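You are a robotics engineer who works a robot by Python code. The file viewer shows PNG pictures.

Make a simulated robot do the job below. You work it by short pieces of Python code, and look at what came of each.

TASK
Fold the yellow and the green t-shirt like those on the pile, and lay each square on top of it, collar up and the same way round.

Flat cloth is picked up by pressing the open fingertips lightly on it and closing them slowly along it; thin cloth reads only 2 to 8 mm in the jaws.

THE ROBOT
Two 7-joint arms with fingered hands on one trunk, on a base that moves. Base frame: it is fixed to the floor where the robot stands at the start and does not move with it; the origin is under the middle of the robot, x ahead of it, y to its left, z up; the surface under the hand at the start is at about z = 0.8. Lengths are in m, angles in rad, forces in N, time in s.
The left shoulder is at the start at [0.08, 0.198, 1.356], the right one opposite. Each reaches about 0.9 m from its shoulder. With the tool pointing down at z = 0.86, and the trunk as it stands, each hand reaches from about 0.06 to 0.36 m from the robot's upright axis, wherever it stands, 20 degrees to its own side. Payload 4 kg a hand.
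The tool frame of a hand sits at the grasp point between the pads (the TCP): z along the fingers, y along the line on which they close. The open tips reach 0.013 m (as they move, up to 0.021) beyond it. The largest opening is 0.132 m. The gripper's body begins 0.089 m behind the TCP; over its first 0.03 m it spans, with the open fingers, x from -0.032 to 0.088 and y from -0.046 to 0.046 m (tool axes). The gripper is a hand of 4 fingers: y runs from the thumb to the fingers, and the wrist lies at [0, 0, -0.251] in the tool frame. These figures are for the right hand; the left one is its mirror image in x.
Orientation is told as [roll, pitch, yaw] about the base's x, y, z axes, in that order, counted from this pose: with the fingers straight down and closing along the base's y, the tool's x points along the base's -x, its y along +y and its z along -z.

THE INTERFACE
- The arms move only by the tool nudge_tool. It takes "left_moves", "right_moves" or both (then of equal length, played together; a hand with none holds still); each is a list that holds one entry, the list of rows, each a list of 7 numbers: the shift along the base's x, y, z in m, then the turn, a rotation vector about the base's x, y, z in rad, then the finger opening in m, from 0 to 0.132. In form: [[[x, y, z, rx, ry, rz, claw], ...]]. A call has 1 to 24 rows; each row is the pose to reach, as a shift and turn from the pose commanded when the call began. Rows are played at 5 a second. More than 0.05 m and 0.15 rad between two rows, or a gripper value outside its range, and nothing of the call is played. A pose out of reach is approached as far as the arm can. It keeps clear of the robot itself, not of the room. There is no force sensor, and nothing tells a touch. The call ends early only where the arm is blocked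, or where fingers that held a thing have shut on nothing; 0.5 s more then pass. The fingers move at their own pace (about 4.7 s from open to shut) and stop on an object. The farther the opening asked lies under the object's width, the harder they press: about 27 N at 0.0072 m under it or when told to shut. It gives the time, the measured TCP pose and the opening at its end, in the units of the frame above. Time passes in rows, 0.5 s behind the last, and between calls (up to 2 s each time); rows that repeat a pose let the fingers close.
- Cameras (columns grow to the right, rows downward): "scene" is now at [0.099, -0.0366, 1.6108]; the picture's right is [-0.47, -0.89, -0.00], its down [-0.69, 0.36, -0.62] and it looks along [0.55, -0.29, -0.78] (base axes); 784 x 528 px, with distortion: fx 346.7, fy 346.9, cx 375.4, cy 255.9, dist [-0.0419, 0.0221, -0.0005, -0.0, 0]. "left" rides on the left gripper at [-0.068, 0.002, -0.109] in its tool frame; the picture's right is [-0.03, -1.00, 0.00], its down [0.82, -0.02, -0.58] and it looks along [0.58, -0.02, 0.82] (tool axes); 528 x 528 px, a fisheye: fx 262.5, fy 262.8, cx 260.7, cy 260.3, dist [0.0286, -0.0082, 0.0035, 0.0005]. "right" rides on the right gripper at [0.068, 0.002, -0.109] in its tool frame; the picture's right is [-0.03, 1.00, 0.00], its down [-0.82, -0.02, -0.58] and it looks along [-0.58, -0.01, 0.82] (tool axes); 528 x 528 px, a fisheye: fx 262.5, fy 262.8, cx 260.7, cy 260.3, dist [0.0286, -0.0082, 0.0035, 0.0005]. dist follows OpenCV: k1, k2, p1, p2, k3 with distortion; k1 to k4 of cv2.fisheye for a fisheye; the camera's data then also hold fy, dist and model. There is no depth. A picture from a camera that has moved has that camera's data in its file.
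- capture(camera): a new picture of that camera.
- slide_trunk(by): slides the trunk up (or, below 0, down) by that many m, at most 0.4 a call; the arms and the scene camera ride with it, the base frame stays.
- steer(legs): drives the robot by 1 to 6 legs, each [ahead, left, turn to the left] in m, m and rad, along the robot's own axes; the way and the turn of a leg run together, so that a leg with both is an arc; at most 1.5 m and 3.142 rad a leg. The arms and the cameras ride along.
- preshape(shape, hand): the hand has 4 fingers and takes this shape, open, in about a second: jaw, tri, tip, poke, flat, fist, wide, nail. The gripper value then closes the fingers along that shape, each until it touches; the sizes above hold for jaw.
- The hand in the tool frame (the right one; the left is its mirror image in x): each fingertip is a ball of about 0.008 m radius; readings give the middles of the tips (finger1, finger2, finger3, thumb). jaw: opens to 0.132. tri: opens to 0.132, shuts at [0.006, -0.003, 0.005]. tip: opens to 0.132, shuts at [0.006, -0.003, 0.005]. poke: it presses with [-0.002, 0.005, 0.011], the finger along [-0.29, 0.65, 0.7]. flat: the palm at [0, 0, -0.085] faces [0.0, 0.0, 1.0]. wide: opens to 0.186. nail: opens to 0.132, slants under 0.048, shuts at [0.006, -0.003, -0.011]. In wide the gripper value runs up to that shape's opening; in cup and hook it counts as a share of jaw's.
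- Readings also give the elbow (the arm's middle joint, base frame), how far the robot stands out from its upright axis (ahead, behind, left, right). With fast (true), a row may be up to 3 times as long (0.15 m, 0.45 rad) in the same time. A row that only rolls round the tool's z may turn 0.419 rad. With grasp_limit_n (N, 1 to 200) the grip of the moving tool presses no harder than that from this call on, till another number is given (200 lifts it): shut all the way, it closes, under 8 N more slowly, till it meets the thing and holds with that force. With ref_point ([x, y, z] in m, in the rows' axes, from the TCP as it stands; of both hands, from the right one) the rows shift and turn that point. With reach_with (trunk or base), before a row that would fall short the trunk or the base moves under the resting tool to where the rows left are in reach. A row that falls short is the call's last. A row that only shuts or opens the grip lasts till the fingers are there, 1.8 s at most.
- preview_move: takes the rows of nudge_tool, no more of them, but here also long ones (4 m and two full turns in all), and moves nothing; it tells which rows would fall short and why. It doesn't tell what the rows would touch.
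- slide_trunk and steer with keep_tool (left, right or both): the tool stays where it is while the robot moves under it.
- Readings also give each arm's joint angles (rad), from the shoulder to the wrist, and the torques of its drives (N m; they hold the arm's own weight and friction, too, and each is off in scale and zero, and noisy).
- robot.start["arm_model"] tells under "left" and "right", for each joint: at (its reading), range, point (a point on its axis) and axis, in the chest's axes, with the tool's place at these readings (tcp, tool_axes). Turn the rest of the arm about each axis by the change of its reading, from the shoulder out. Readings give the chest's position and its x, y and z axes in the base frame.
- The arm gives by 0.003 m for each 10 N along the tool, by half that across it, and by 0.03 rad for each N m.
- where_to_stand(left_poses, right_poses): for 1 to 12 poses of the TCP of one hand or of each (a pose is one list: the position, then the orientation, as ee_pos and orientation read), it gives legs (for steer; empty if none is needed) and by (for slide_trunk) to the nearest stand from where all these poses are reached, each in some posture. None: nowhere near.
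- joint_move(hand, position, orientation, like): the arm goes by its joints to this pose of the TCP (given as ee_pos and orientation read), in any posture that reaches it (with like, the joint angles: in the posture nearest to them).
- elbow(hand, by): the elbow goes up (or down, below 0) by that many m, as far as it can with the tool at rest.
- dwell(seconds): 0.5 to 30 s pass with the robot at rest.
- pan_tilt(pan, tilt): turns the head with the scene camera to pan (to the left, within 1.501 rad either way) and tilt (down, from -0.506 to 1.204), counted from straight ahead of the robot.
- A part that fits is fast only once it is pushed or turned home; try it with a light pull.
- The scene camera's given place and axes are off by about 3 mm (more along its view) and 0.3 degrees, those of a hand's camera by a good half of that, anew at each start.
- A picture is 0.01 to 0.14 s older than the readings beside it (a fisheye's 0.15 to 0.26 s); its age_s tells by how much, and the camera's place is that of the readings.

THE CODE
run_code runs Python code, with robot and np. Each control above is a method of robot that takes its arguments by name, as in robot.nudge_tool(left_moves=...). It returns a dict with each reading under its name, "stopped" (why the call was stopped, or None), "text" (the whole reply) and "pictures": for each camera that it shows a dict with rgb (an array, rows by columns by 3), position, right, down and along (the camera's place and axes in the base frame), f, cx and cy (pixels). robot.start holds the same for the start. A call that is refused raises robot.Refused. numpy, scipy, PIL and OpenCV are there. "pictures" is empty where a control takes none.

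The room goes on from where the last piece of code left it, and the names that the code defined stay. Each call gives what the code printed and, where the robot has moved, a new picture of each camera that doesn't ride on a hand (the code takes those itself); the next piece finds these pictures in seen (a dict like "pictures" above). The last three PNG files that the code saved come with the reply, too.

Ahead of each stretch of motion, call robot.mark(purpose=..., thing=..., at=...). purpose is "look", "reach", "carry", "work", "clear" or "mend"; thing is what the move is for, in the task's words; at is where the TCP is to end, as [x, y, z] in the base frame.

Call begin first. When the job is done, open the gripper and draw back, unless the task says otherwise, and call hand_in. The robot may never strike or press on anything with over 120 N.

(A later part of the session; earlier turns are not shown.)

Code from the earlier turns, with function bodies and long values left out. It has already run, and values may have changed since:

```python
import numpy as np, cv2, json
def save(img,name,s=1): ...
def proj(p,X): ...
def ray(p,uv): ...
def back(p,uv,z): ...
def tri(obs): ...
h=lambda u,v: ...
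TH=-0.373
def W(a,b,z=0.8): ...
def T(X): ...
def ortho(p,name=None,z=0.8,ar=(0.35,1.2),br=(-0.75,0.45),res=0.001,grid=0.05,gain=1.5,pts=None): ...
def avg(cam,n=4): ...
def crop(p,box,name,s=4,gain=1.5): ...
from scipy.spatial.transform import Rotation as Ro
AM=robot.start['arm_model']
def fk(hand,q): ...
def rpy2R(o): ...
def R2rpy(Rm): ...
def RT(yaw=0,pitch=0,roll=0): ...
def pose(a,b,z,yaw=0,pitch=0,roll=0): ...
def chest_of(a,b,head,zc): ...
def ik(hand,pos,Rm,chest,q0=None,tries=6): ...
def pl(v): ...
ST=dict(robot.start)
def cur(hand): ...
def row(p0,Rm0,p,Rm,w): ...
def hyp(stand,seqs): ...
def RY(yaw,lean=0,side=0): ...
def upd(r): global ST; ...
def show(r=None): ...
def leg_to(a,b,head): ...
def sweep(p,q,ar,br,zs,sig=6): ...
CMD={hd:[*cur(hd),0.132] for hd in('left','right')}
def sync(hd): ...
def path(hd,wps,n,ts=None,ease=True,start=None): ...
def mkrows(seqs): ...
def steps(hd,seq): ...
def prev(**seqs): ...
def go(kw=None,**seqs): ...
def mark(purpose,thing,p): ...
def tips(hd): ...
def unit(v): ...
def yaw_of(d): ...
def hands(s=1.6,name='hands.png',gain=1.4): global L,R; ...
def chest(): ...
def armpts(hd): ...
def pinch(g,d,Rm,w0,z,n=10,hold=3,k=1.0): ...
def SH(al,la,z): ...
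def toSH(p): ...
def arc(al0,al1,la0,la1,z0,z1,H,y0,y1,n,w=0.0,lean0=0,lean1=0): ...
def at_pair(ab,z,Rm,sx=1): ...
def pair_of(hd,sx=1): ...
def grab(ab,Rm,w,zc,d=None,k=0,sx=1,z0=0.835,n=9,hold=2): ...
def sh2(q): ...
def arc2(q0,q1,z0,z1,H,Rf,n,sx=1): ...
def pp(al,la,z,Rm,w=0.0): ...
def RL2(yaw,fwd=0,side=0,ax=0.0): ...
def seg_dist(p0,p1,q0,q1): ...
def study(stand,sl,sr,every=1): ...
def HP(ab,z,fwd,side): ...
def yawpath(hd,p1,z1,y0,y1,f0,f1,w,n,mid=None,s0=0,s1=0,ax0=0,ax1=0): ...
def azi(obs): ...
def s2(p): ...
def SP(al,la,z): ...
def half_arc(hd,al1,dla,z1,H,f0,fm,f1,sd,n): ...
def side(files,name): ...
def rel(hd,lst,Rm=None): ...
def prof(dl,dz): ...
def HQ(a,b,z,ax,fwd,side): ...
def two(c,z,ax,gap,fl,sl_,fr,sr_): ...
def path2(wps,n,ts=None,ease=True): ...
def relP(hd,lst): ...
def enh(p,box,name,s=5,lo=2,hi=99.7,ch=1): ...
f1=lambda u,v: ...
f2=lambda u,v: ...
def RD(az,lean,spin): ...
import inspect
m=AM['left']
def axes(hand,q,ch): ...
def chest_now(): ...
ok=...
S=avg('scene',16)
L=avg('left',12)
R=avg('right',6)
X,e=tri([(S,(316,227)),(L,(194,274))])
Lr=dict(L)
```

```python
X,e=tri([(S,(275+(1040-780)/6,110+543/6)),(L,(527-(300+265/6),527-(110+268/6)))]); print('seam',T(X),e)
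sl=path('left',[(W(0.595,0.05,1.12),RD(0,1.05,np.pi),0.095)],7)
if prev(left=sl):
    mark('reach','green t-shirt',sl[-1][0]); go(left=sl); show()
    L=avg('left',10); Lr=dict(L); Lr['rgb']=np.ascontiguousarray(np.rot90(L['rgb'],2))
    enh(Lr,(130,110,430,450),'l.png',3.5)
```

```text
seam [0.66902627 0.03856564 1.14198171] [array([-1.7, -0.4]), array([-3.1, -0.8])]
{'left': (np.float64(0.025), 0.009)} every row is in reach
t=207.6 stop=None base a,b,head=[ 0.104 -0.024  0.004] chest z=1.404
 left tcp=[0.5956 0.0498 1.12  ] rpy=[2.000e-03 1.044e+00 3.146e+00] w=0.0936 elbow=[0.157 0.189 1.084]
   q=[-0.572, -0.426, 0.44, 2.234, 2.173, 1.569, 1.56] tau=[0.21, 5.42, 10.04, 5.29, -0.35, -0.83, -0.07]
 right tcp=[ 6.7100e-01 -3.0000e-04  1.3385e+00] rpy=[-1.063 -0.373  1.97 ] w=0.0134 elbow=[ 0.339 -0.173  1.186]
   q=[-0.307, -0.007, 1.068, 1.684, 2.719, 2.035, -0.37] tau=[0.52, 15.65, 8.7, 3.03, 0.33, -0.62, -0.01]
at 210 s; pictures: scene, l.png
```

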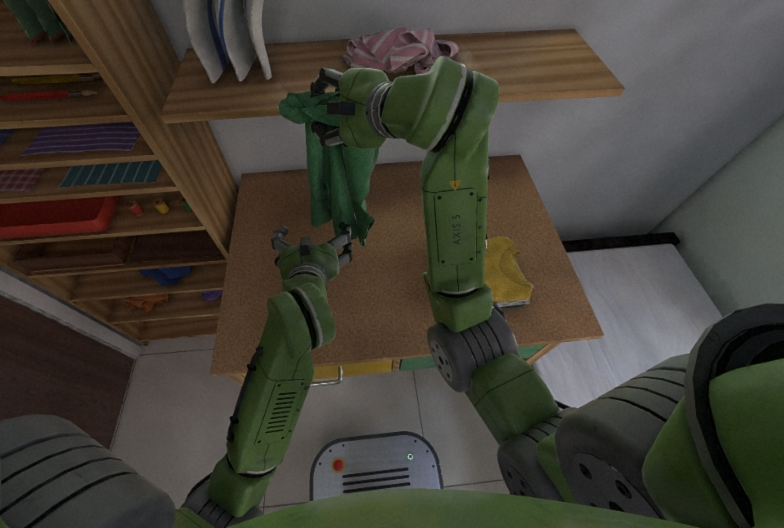

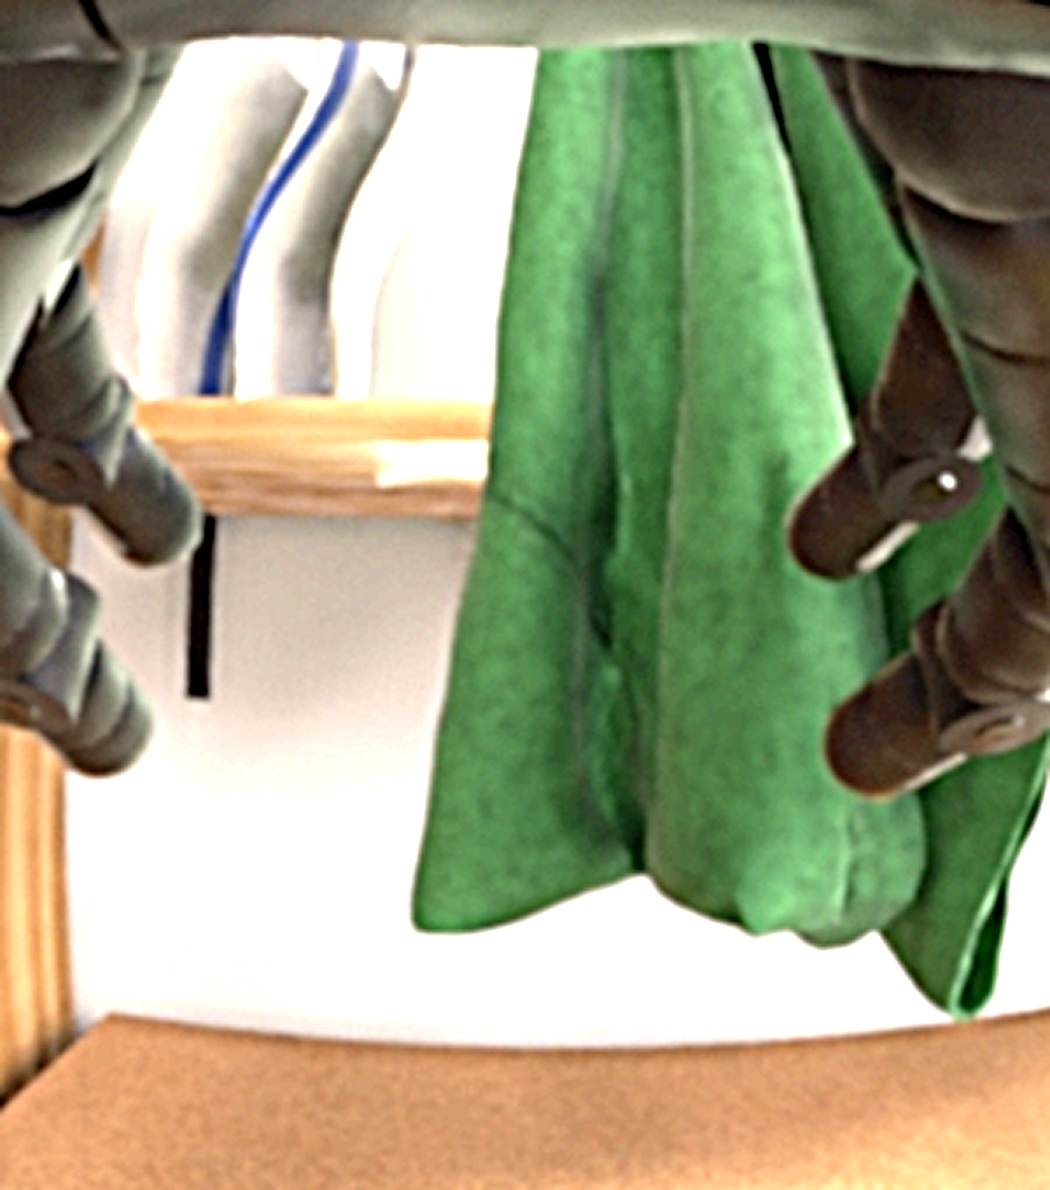

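```python
wR=CMD['right'][2]; print(wR)
r1=path('right',[(W(0.69,0.09,1.29),RD(0.6,0.85,1.0),wR),(W(0.70,0.19,1.17),RD(0.6,0.55,0.2),wR)],15,ts=[1,2],ease=False)
arc=[]
for t in np.linspace(0,1,15)[1:]:
    th=t*np.pi/2; e=1.35
    db=0.30*np.sin(th)**(2/e) if False else None
    # superellipse from (b=0.19,z=1.17) to (b=-0.11,z=0.86)
    u=t; b_=0.19-0.30*(u**1.25); z_=0.86+0.31*(1-u**1.25)**(1/1.0)*(1-0.0*u)-0.03*np.sin(np.pi*u)
    arc.append((W(0.70,b_,z_),RD(0.6-0.4*u,0.55-0.25*u,0.2),wR))
sr=r1+arc
sl=path('left',[(W(0.52,0.14,1.07),RD(0,0.8,np.pi),0.07),(W(0.48,0.29,0.99),RD(0,0.3,np.pi),0.055)],12,ts=[1,2.2],ease=False)
sl=sl+[sl[-1]]*(len(sr)-len(sl))
print(np.round([T(x[0]) for x in sr],3)[12:])
prev(left=sl,right=sr)
study((0.104,-0.024,0.004,1.404),sl,sr,3)
```

```text
0.0
[[ 0.698  0.162  1.21 ]
 [ 0.699  0.176  1.19 ]
 [ 0.7    0.19   1.17 ]
 [ 0.7    0.179  1.152]
 [ 0.7    0.164  1.13 ]
 [ 0.7    0.146  1.106]
 [ 0.7    0.127  1.082]
 [ 0.7    0.107  1.057]
 [ 0.7    0.086  1.033]
 [ 0.7    0.064  1.01 ]
 [ 0.7    0.041  0.987]
 [ 0.7    0.017  0.965]
 [ 0.7   -0.007  0.943]
 [ 0.7   -0.032  0.922]
 [ 0.7   -0.057  0.901]
 [ 0.7   -0.083  0.881]
 [ 0.7   -0.11   0.86 ]]
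{'left': (np.float64(0.029), 0.076), 'right': (np.float64(0.034), 0.114)} every row is in reach
0 l e=0.000 wrist=[0.37 0.06 1.25] q=[-0.5 -0.5  0.4  2.3  2.2  1.6  1.5] | r e=0.000 wrist=[ 0.49 -0.11  1.46] q=[-0.3  0.   1.1  1.6  2.7  2.1 -0.3] gap 0.214
3 l e=0.000 wrist=[0.34 0.11 1.25] q=[-0.4 -0.6  0.4  2.4  2.4  1.7  1.4] | r e=0.000 wrist=[ 0.51 -0.07  1.46] q=[-0.4  0.1  1.   1.5  2.5  2.1  0. ] gap 0.238
6 l e=0.000 wrist=[0.35 0.17 1.25] q=[-0.  -0.7  0.5  2.4  2.6  1.8  1. ] | r e=0.000 wrist=[ 0.53 -0.02  1.46] q=[-0.5  0.2  1.   1.4  2.5  2.2  0.3] gap 0.270
9 l e=0.000 wrist=[0.38 0.24 1.24] q=[ 0.3 -0.7  0.6  2.2  2.5  2.1  0.6] | r e=0.000 wrist=[0.55 0.03 1.44] q=[-0.6  0.4  0.8  1.3  2.4  2.2  0.7] gap 0.296
12 l e=0.000 wrist=[0.41 0.29 1.23] q=[ 0.5 -0.6  0.8  1.9  2.4  2.3  0.3] | r e=0.000 wrist=[0.57 0.08 1.41] q=[-0.7  0.5  0.7  1.2  2.4  2.1  1.1] gap 0.295
15 l e=0.000 wrist=[0.41 0.29 1.23] q=[ 0.5 -0.6  0.8  1.9  2.4  2.3  0.3] | r e=0.000 wrist=[0.59 0.11 1.37] q=[-0.7  0.6  0.6  1.1  2.4  2.   1.3] gap 0.279
18 l e=0.000 wrist=[0.41 0.29 1.23] q=[ 0.5 -0.6  0.8  1.9  2.4  2.3  0.3] | r e=0.000 wrist=[0.6  0.07 1.3 ] q=[-0.6  0.4  0.5  1.1  2.4  2.   1.3] gap 0.289
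21 l e=0.000 wrist=[0.41 0.29 1.23] q=[ 0.5 -0.6  0.8  1.9  2.4  2.3  0.3] | r e=0.000 wrist=[0.6  0.02 1.24] q=[-0.5  0.3  0.5  1.2  2.5  1.9  1.3] gap 0.318
24 l e=0.000 wrist=[0.41 0.29 1.23] q=[ 0.5 -0.6  0.8  1.9  2.4  2.3  0.3] | r e=0.000 wrist=[ 0.61 -0.04  1.18] q=[-0.4  0.2  0.4  1.2  2.6  1.8  1.2] gap 0.364
27 l e=0.000 wrist=[0.41 0.29 1.23] q=[ 0.5 -0.6  0.8  1.9  2.4  2.3  0.3] | r e=0.000 wrist=[ 0.62 -0.1   1.12] q=[-0.3  0.2  0.4  1.2  2.6  1.7  1.1] gap 0.383
at 210 s; pictures: scene
```

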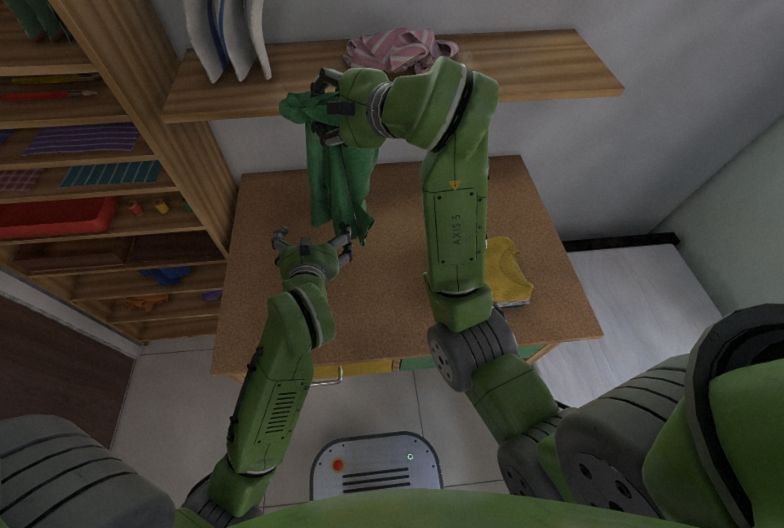

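```python
r1=path('right',[(W(0.69,0.10,1.30),RD(0.6,0.85,1.0),wR),(W(0.70,0.20,1.20),RD(0.6,0.55,0.2),wR)],16,ts=[1,2],ease=False)
sl=path('left',[(W(0.52,0.14,1.07),RD(0,0.8,np.pi),0.07),(W(0.48,0.29,0.99),RD(0,0.3,np.pi),0.055)],12,ts=[1,2.2],ease=False)
sl=sl+[sl[-1]]*(len(r1)-len(sl))
if prev(left=sl,right=r1):
    mark('carry','green t-shirt',r1[-1][0]); go(left=sl,right=r1); show()
    S=avg('scene',8); enh(S,(200,100,400,320),'enh.png',5); hands()
```

```text
{'left': (np.float64(0.029), 0.076), 'right': (np.float64(0.02), 0.106)} every row is in reach
t=214.7 stop=None base a,b,head=[ 0.104 -0.024  0.004] chest z=1.403
 left tcp=[0.48   0.2905 0.9898] rpy=[0.    0.304 3.139] w=0.0546 elbow=[0.156 0.158 1.102]
   q=[0.485, -0.576, 0.731, 1.965, 2.419, 2.342, 0.269] tau=[1.22, 5.27, 10.62, 5.1, 0.27, -0.18, -0.03]
 right tcp=[0.7008 0.2003 1.1985] rpy=[ 0.234 -0.503  0.143] w=0.0129 elbow=[ 0.392 -0.044  1.25 ]
   q=[-0.703, 0.667, 0.569, 1.018, 2.367, 2.103, 1.333] tau=[0.69, 27.66, 10.06, 4.34, 0.24, -0.36, 0.14]
at 218 s; pictures: scene, enh.png, hands.png
```

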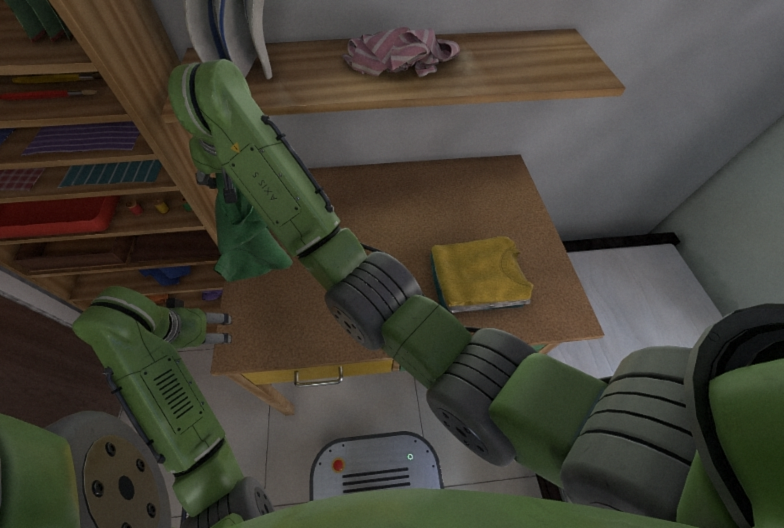

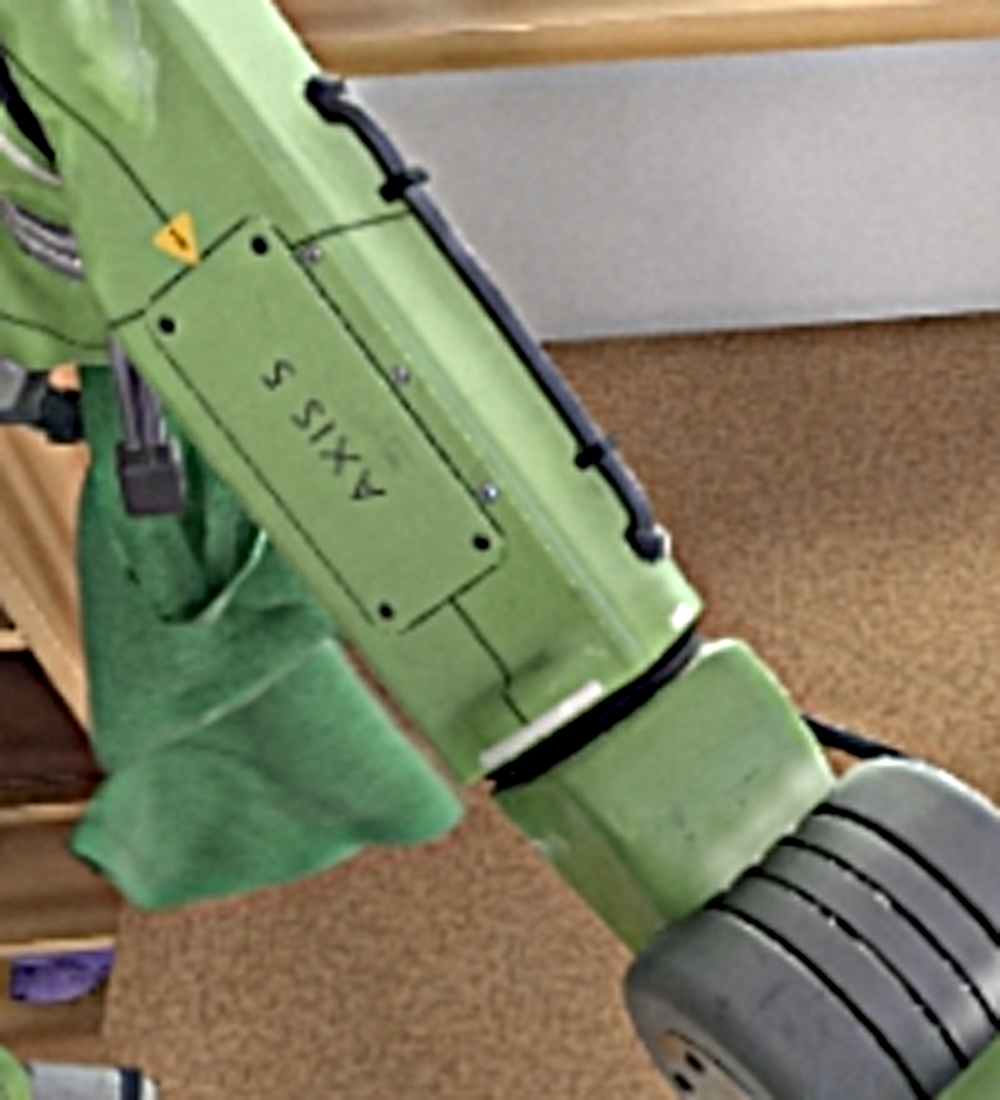

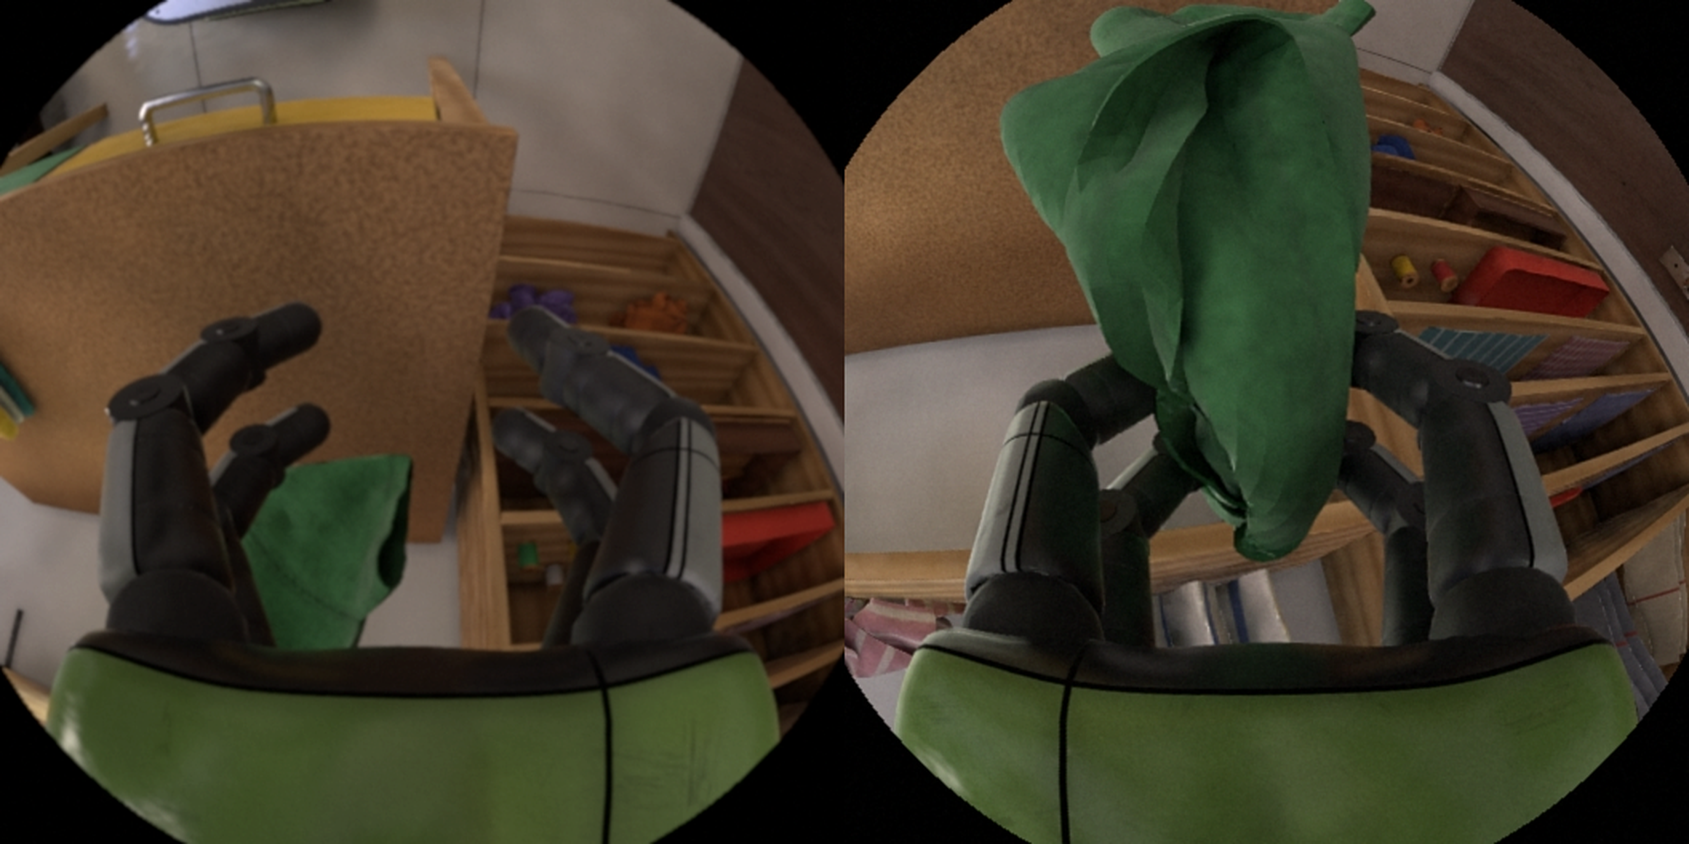

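```python
L=avg('left',10); R=avg('right',6); S=avg('scene',16)
X,e=tri([(S,(229.5,281.5)),(L,(410/1.6,457/1.6))]); print('cuff outer',T(X),e)
X,e=tri([(S,(215,269)),(L,(400/1.6,590/1.6))]); print('cuff inner',T(X),e)
for uv in [(229.5,281.5),(272,269),(292,263),(266,228),(236,246),(221,255)]:
    d=ray(S,uv)[0]; o=T(S['position']); dd=T(d)
    print(uv,[np.round(o+dd*(a-o[0])/dd[0],3) for a in (0.62,0.66,0.70)])
enh(L,(120,260,300,420),'l.png',6); enh(S,(190,160,310,300),'s.png',8); enh(R,(80,0,380,200),'r.png',4)
```

```text
cuff outer [0.63706458 0.28592039 0.91430211] [array([-1.3, -0.7]), array([-2.3, -1.9])]
cuff inner [0.61174665 0.28016204 1.01593846] [array([-2.5, -0.7]), array([-5. , -3.1])]
(229.5, 281.5) [array([0.62 , 0.272, 0.94 ]), array([0.66 , 0.301, 0.871]), array([0.7  , 0.33 , 0.803])]
(272, 269) [array([0.62 , 0.163, 0.98 ]), array([0.66 , 0.181, 0.915]), array([0.7  , 0.2  , 0.851])]
(292, 263) [array([0.62 , 0.114, 0.998]), array([0.66 , 0.128, 0.935]), array([0.7  , 0.142, 0.872])]
(266, 228) [array([0.62 , 0.137, 1.129]), array([0.66 , 0.153, 1.078]), array([0.7  , 0.169, 1.028])]
(236, 246) [array([0.62 , 0.21 , 1.079]), array([0.66 , 0.233, 1.023]), array([0.7  , 0.257, 0.968])]
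(221, 255) [array([0.62 , 0.25 , 1.051]), array([0.66 , 0.277, 0.993]), array([0.7  , 0.304, 0.935])]
at 218 s; pictures: l.png, s.png, r.png
```

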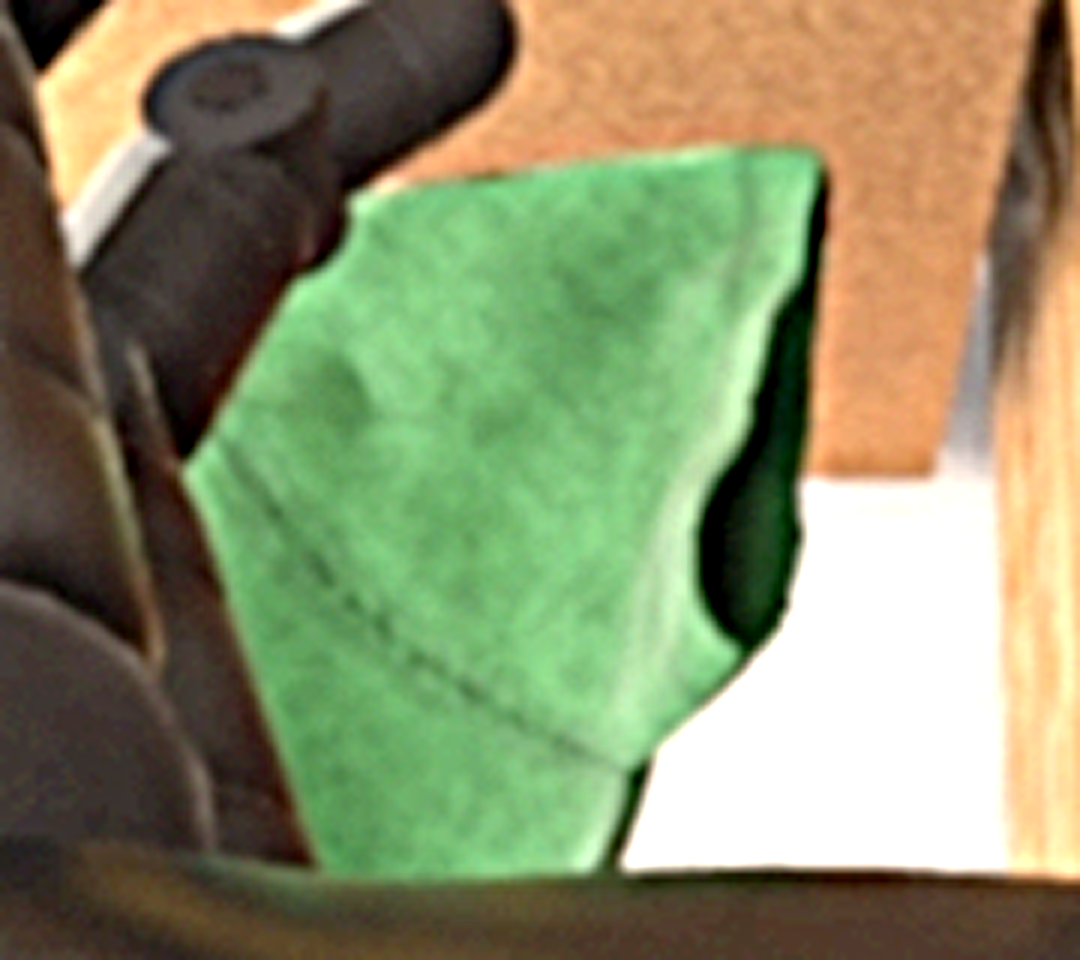

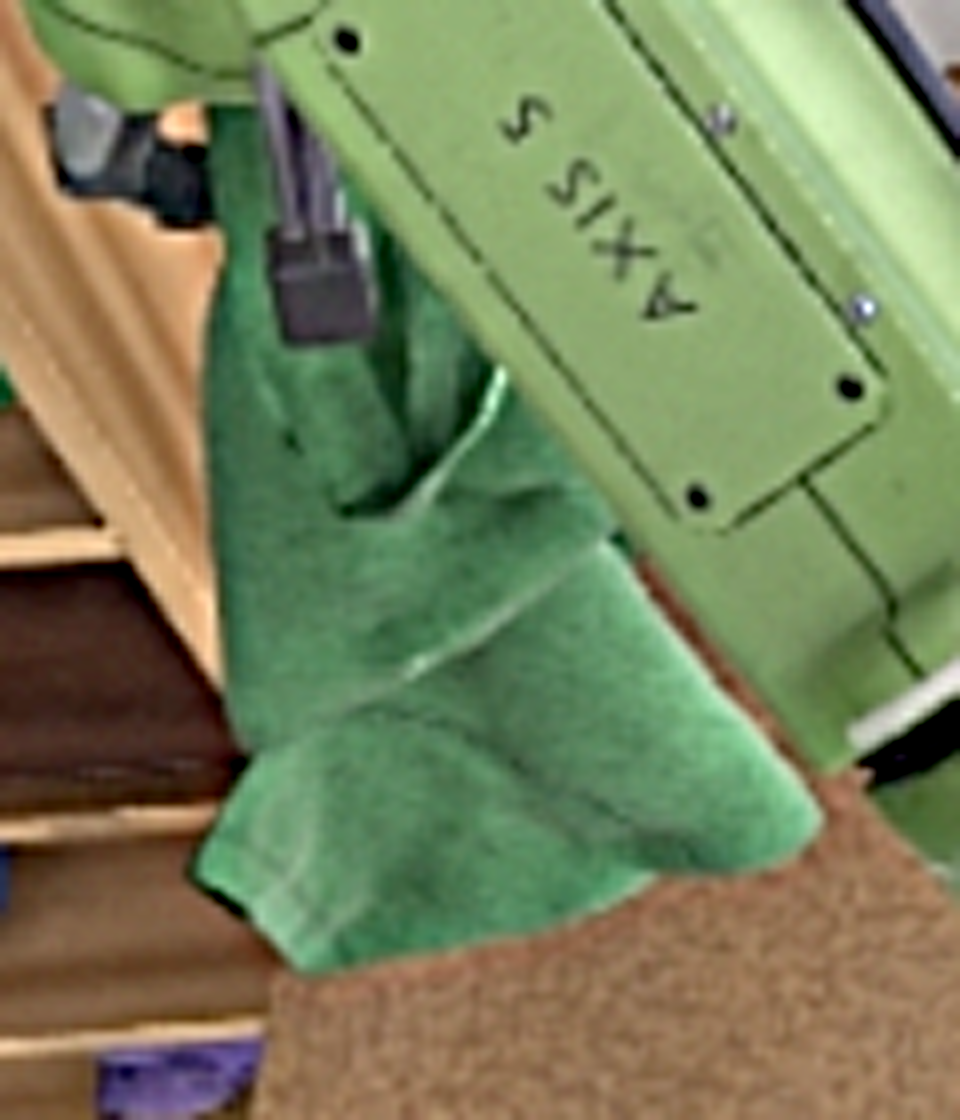

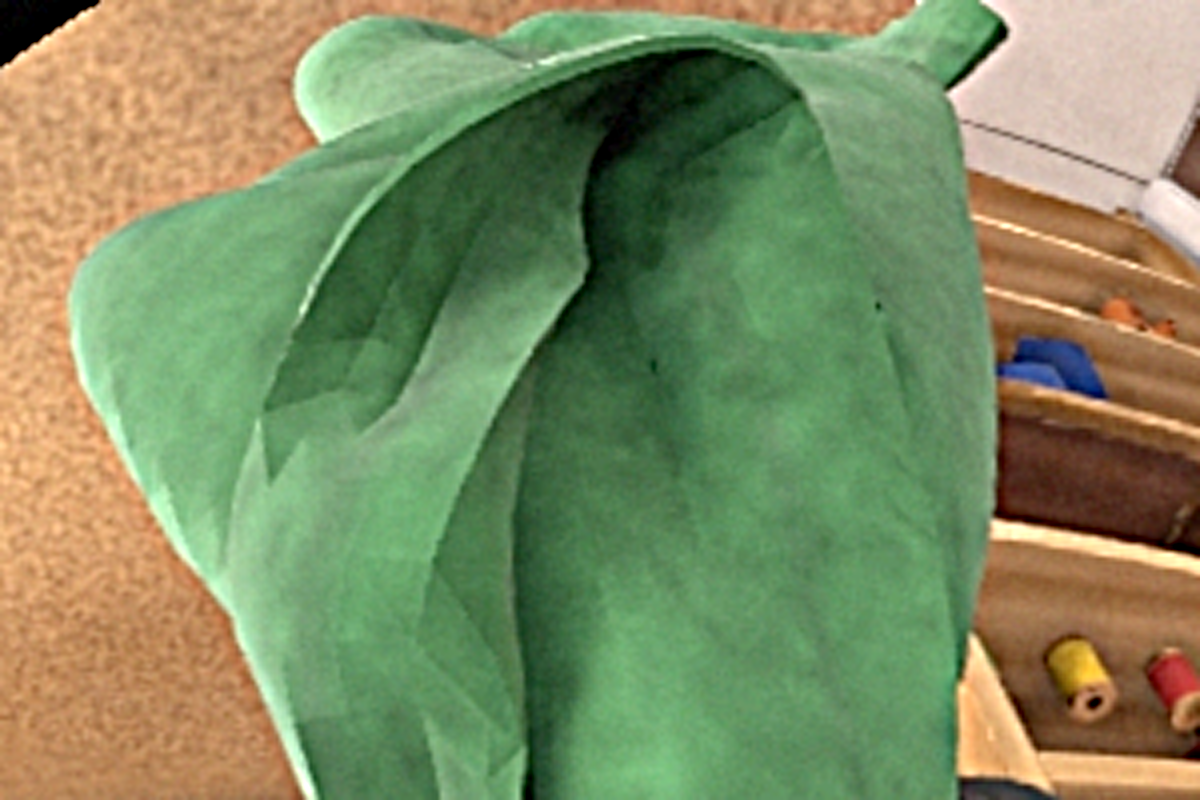

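```python
sr=[(W(0.70,0.20,1.18),RD(0.6,0.55,0.2),wR),(W(0.70,0.195,1.155),RD(0.6,0.55,0.2),wR)]
for u in np.linspace(0,1,16)[1:]:
    v=0.7*u+0.3*(0.5-0.5*np.cos(np.pi*u))
    th=v*np.pi/2; e=1.3
    db=0.315*np.sin(th)**(2/e); z_=0.865+0.275*np.cos(th)**(2/e)
    sr.append((W(0.70,0.19-db,z_),RD(0.6-0.4*v,0.55-0.25*v,0.2),wR))
print(np.round([T(x[0]) for x in sr],3))
if prev(right=sr):
    mark('carry','green t-shirt',sr[-1][0]); go(right=sr); show()
    S=avg('scene',12); enh(S,(220,170,440,370),'enh.png',5); ortho(S,'o.png',z=0.81,ar=(0.42,1.0),br=(-0.3,0.4),res=0.0007); hands()
```

```text
[[ 0.7    0.2    1.18 ]
 [ 0.7    0.195  1.155]
 [ 0.7    0.184  1.139]
 [ 0.7    0.17   1.134]
 [ 0.7    0.15   1.125]
 [ 0.7    0.124  1.112]
 [ 0.7    0.093  1.093]
 [ 0.7    0.058  1.069]
 [ 0.7    0.023  1.041]
 [ 0.7   -0.012  1.011]
 [ 0.7   -0.044  0.98 ]
 [ 0.7   -0.071  0.95 ]
 [ 0.7   -0.093  0.923]
 [ 0.7   -0.108  0.9  ]
 [ 0.7   -0.118  0.882]
 [ 0.7   -0.124  0.87 ]
 [ 0.7   -0.125  0.865]]
{'right': (np.float64(0.046), 0.024)} every row is in reach
t=221.9 stop=None base a,b,head=[ 0.104 -0.024  0.004] chest z=1.403
 left tcp=[0.4801 0.2902 0.9898] rpy=[0.    0.304 3.139] w=0.0546 elbow=[0.157 0.158 1.102]
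   q=[0.487, -0.574, 0.73, 1.965, 2.419, 2.342, 0.269] tau=[0.8, 4.6, 10.88, 5.33, 0.18, -0.13, -0.04]
 right tcp=[ 0.7003 -0.1249  0.8637] rpy=[ 0.    -0.297  0.202] w=0.0129 elbow=[ 0.324 -0.196  1.109]
   q=[-0.182, 0.173, 0.337, 1.166, 2.653, 1.648, 1.056] tau=[1.16, 18.43, 8.56, 5.33, 0.05, -0.1, -0.01]
at 222 s; pictures: scene, enh.png, o.png, hands.png
```

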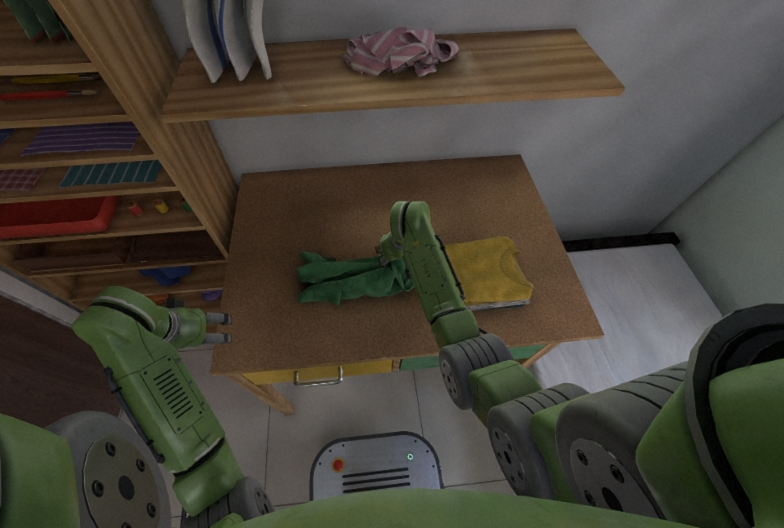

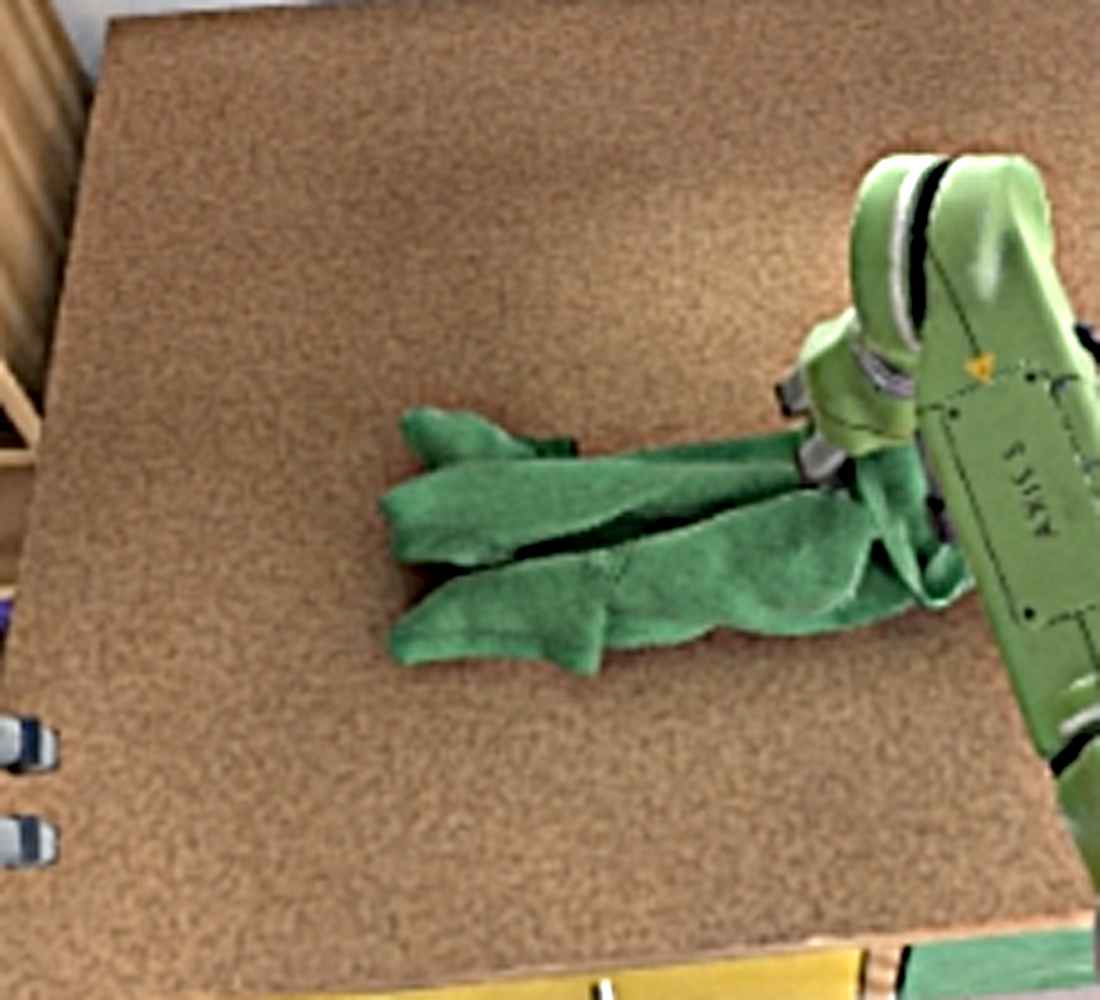

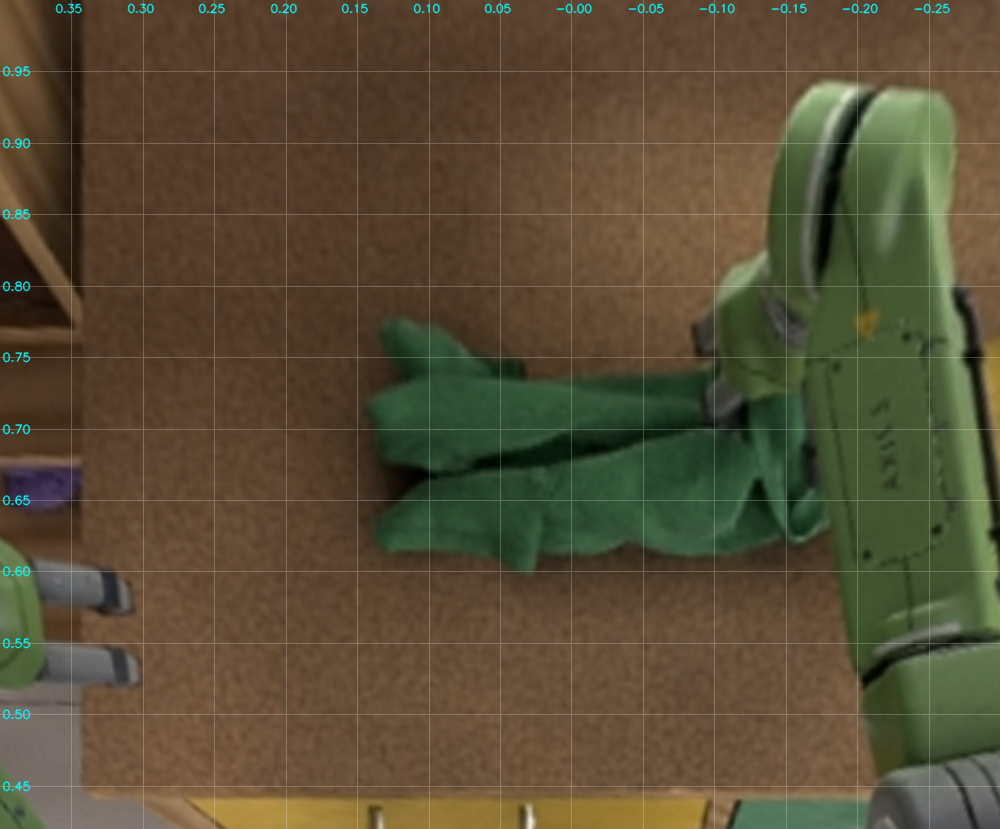

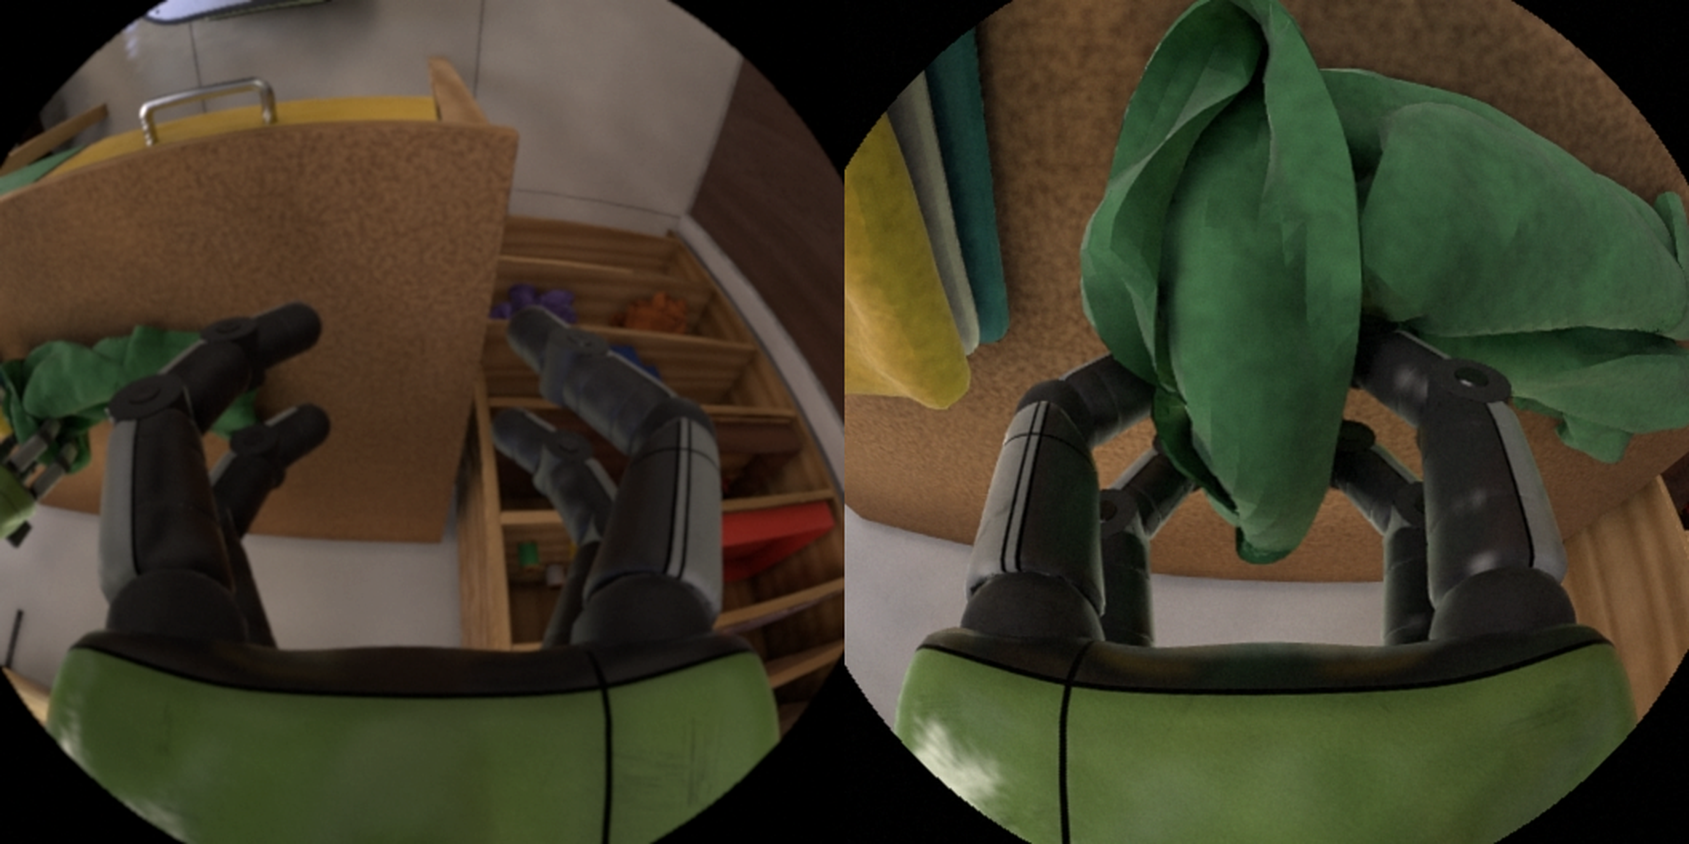

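```python
def PL(a,b,z,yaw,fwd,sd,w=0.0): return (W(a,b,z),RL2(yaw,fwd,sd),w)
sl=[PL(0.62,0.115,0.90,np.pi,0.15,-0.2),PL(0.62,0.115,0.815,np.pi,0.15,-0.2),PL(0.56,0.13,0.86,np.pi,0.1,-0.1),PL(0.49,0.14,0.82,np.pi,0.0,-0.1),PL(0.57,0.2,0.815,np.pi,0.1,-0.1)]
sr=[PL(0.765,0.115,0.90,0.2,0.15,0.3),PL(0.765,0.115,0.815,0.2,0.15,0.25),PL(0.86,0.11,0.86,0.1,0.35,0.3),PL(0.96,0.11,0.82,0.0,0.45,0.3),PL(0.87,0.18,0.815,0.0,0.2,0.3)]
for st in [(0.27,-0.05,0.35,1.404),(0.27,-0.05,0.5,1.36),(0.30,-0.06,0.5,1.404)]:
    print(st); study(st,sl,sr)
```

```text
(0.27, -0.05, 0.35, 1.404)
0 l e=0.000 wrist=[0.58 0.16 1.14] q=[-0.3 -0.3  0.5  1.7  2.6  2.1  0.9] | r e=0.000 wrist=[0.73 0.04 1.14] q=[-0.3 -0.   0.4  1.4  2.7  1.8  1.5] gap 0.146
1 l e=0.000 wrist=[0.58 0.16 1.06] q=[-0.3 -0.3  0.3  1.6  2.8  1.8  1. ] | r e=0.000 wrist=[0.73 0.05 1.06] q=[-0.3  0.1  0.3  1.2  2.8  1.5  1.6] gap 0.146
2 l e=0.000 wrist=[0.53 0.16 1.11] q=[-0.4 -0.5  0.5  1.8  2.6  2.   0.9] | r e=0.000 wrist=[0.78 0.04 1.09] q=[-0.2  0.2  0.3  1.2  2.8  1.4  1.7] gap 0.227
3 l e=0.000 wrist=[0.49 0.17 1.07] q=[-0.3 -0.6  0.4  1.8  2.6  2.   0.9] | r e=0.017 wrist=[0.84 0.05 1.04] q=[-0.2  0.7 -0.2  0.9  2.8  1.   1.9] gap 0.282
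4 l e=0.000 wrist=[0.54 0.23 1.06] q=[-0.1 -0.4  0.4  1.6  2.7  1.9  0.7] | r e=0.019 wrist=[0.81 0.12 1.06] q=[-0.3  0.7 -0.2  0.9  2.8  1.3  1.9] gap 0.250
(0.27, -0.05, 0.5, 1.36)
0 l e=0.000 wrist=[0.58 0.16 1.14] q=[-0.5 -0.3  0.6  1.7  2.5  2.3  0.8] | r e=0.000 wrist=[0.73 0.04 1.14] q=[-0.2 -0.1  0.5  1.6  2.6  2.   1.4] gap 0.146
1 l e=0.000 wrist=[0.58 0.16 1.06] q=[-0.5 -0.2  0.4  1.6  2.7  2.   0.9] | r e=0.000 wrist=[0.73 0.05 1.06] q=[-0.2 -0.1  0.4  1.4  2.7  1.8  1.5] gap 0.146
2 l e=0.000 wrist=[0.53 0.16 1.11] q=[-0.5 -0.4  0.6  1.7  2.4  2.2  0.8] | r e=0.000 wrist=[0.78 0.04 1.09] q=[-0.1  0.   0.4  1.4  2.7  1.6  1.6] gap 0.222
3 l e=0.000 wrist=[0.49 0.17 1.07] q=[-0.5 -0.6  0.5  1.8  2.5  2.2  0.8] | r e=0.004 wrist=[0.85 0.04 1.04] q=[ 0.   0.5 -0.2  1.3  2.8  1.2  1.7] gap 0.278
4 l e=0.000 wrist=[0.54 0.23 1.06] q=[-0.3 -0.4  0.5  1.6  2.6  2.1  0.7] | r e=0.000 wrist=[0.82 0.11 1.05] q=[-0.1  0.5 -0.2  1.3  2.8  1.5  1.8] gap 0.258
(0.3, -0.06, 0.5, 1.404)
0 l e=0.000 wrist=[0.58 0.16 1.14] q=[-0.5 -0.3  0.5  1.7  2.6  2.1  0.8] | r e=0.000 wrist=[0.73 0.04 1.14] q=[-0.2 -0.2  0.4  1.6  2.7  1.9  1.5] gap 0.146
1 l e=0.000 wrist=[0.58 0.16 1.06] q=[-0.5 -0.3  0.3  1.6  2.8  1.8  1. ] | r e=0.000 wrist=[0.73 0.05 1.06] q=[-0.3 -0.1  0.3  1.4  2.8  1.6  1.6] gap 0.146
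2 l e=0.000 wrist=[0.53 0.16 1.11] q=[-0.5 -0.5  0.5  1.8  2.6  2.   0.9] | r e=0.000 wrist=[0.78 0.04 1.09] q=[-0.1 -0.   0.3  1.4  2.8  1.5  1.7] gap 0.232
3 l e=0.000 wrist=[0.49 0.17 1.07] q=[-0.4 -0.6  0.4  1.8  2.6  2.   0.9] | r e=0.007 wrist=[0.85 0.04 1.04] q=[-0.1  0.5 -0.2  1.2  2.8  1.1  1.8] gap 0.292
4 l e=0.000 wrist=[0.54 0.23 1.06] q=[-0.2 -0.4  0.4  1.6  2.7  1.9  0.7] | r e=0.006 wrist=[0.82 0.11 1.05] q=[-0.2  0.5 -0.2  1.2  2.8  1.4  1.9] gap 0.264
at 222 s; pictures: none, as the robot has not moved
```

```python
print([ (k,v) for k,v in ST.items() if k not in('text',) and ('stand' in k or 'out' in k)])
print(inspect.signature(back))
for uv in [(291,413),(283,408),(296,411)]:
    print('leg',np.round(T(back(S,uv,0.0)),3))
for uv in [(311,490),(313,460),(330,440),(375,433),(420,434),(436,452),(442,490)]:
    print('base',uv,[np.round(T(back(S,uv,z_))[...,:2]-[0.104,-0.024],3) for z_ in(0.15,0.25)])
crop(S,(200,340,480,528),'c.png',4)
```

```text
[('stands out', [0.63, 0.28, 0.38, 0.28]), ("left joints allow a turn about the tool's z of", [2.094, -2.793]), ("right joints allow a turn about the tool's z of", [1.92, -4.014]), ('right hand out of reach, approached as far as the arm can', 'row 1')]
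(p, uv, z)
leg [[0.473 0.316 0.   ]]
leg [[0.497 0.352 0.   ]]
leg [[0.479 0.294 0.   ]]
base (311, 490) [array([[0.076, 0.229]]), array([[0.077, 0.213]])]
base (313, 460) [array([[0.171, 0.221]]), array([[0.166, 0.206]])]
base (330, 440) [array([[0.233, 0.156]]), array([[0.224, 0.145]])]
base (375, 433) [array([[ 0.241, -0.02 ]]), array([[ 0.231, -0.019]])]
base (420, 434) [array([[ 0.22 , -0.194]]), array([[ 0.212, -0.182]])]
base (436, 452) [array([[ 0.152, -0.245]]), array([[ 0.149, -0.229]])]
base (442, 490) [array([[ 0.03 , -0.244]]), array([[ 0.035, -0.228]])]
at 222 s; pictures: c.png
```

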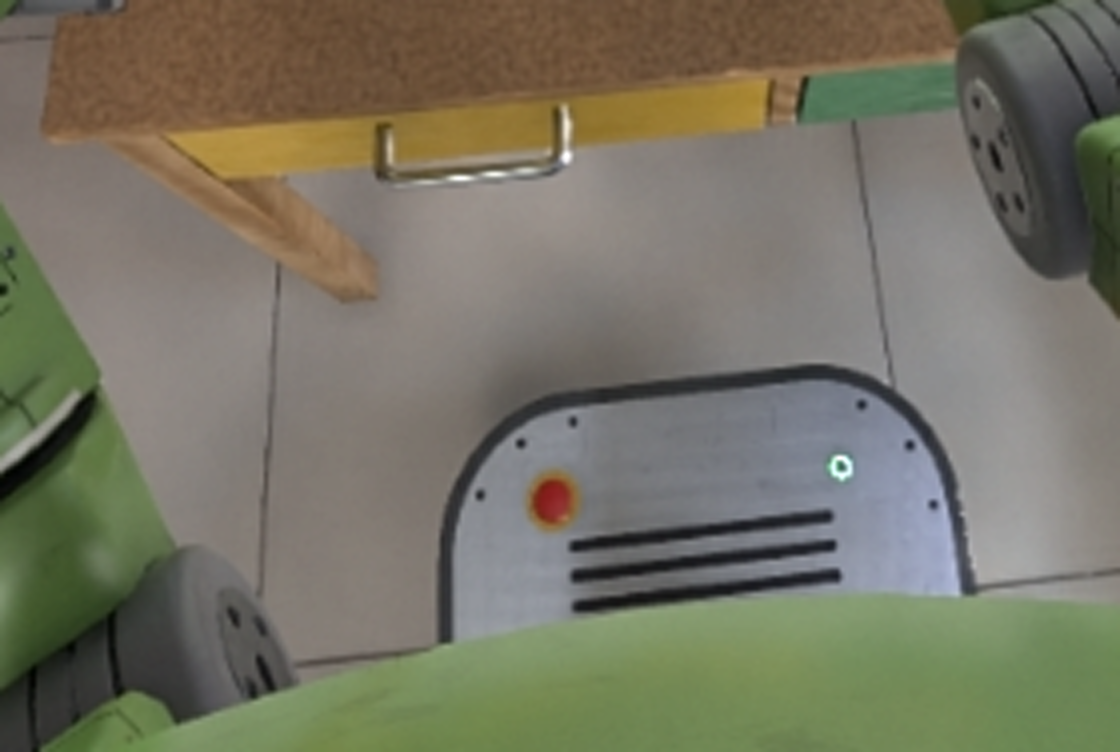

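```python
def base_now():
    x,y,hd=ST['robot x, y, heading']; return np.r_[T([x,y,0])[:2],hd-TH]
def pre(pose,stand,dz=0.0):
    "the pose to take now so that, after driving to stand and sliding the trunk by dz, the hand is at pose"
    b0=base_now(); Z=Ro.from_euler('z',b0[2]-stand[2]).as_matrix()
    p=Z@(pose[0]-W(stand[0],stand[1],0))+W(b0[0],b0[1],0)-[0,0,dz]
    return (p,Z@pose[1],pose[2])
stand=(0.29,-0.05,0.45); dz=-0.07
pr=pre(PL(0.74,0.07,0.96,0.2,0.2,0.2,0.06),stand,dz); pl=pre(PL(0.58,0.22,0.95,np.pi,0.15,-0.2,0.06),stand,dz)
print(T(pr[0]),T(pl[0]))
p0,R0_,_=CMD['right']
sr=[(p0+[0,0,-0.006*min(i,2)],R0_,w_) for i,w_ in enumerate([0.01,0.02,0.03,0.04,0.05,0.06,0.066,0.066],1)]
sr+=path('right',[(W(0.68,-0.125,0.94),R0_,0.066),pr],10,ts=[1,2.2],start=sr[-1])
sl=path('left',[pl],len(sr))
if prev(left=sl,right=sr):
    mark('clear','green t-shirt',pr[0]); ok=go(left=sl,right=sr); show()
    hands()
```

```text
[ 0.56131481 -0.10985915  1.03      ] [0.48167009 0.09448546 1.02      ]
{'left': (np.float64(0.014), 0.038), 'right': (np.float64(0.032), 0.106)} every row is in reach
t=226.4 stop=None base a,b,head=[ 0.104 -0.024  0.004] chest z=1.404
 left tcp=[0.4825 0.0946 1.0197] rpy=[0.201 0.145 2.713] w=0.0588 elbow=[0.186 0.172 1.144]
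   q=[-0.066, -0.696, 1.189, 1.595, 2.264, 2.693, 0.169] tau=[1.0, 5.16, 12.23, 5.58, 0.35, 0.02, -0.05]
 right tcp=[ 0.563 -0.11   1.03 ] rpy=[ 0.157 -0.236 -0.264] w=0.0595 elbow=[ 0.249 -0.204  1.102]
   q=[-0.278, -0.215, 0.642, 1.845, 2.061, 2.637, 1.009] tau=[0.41, 11.11, 7.66, 4.5, 0.12, 0.15, -0.03]
at 226 s; pictures: scene, hands.png
```

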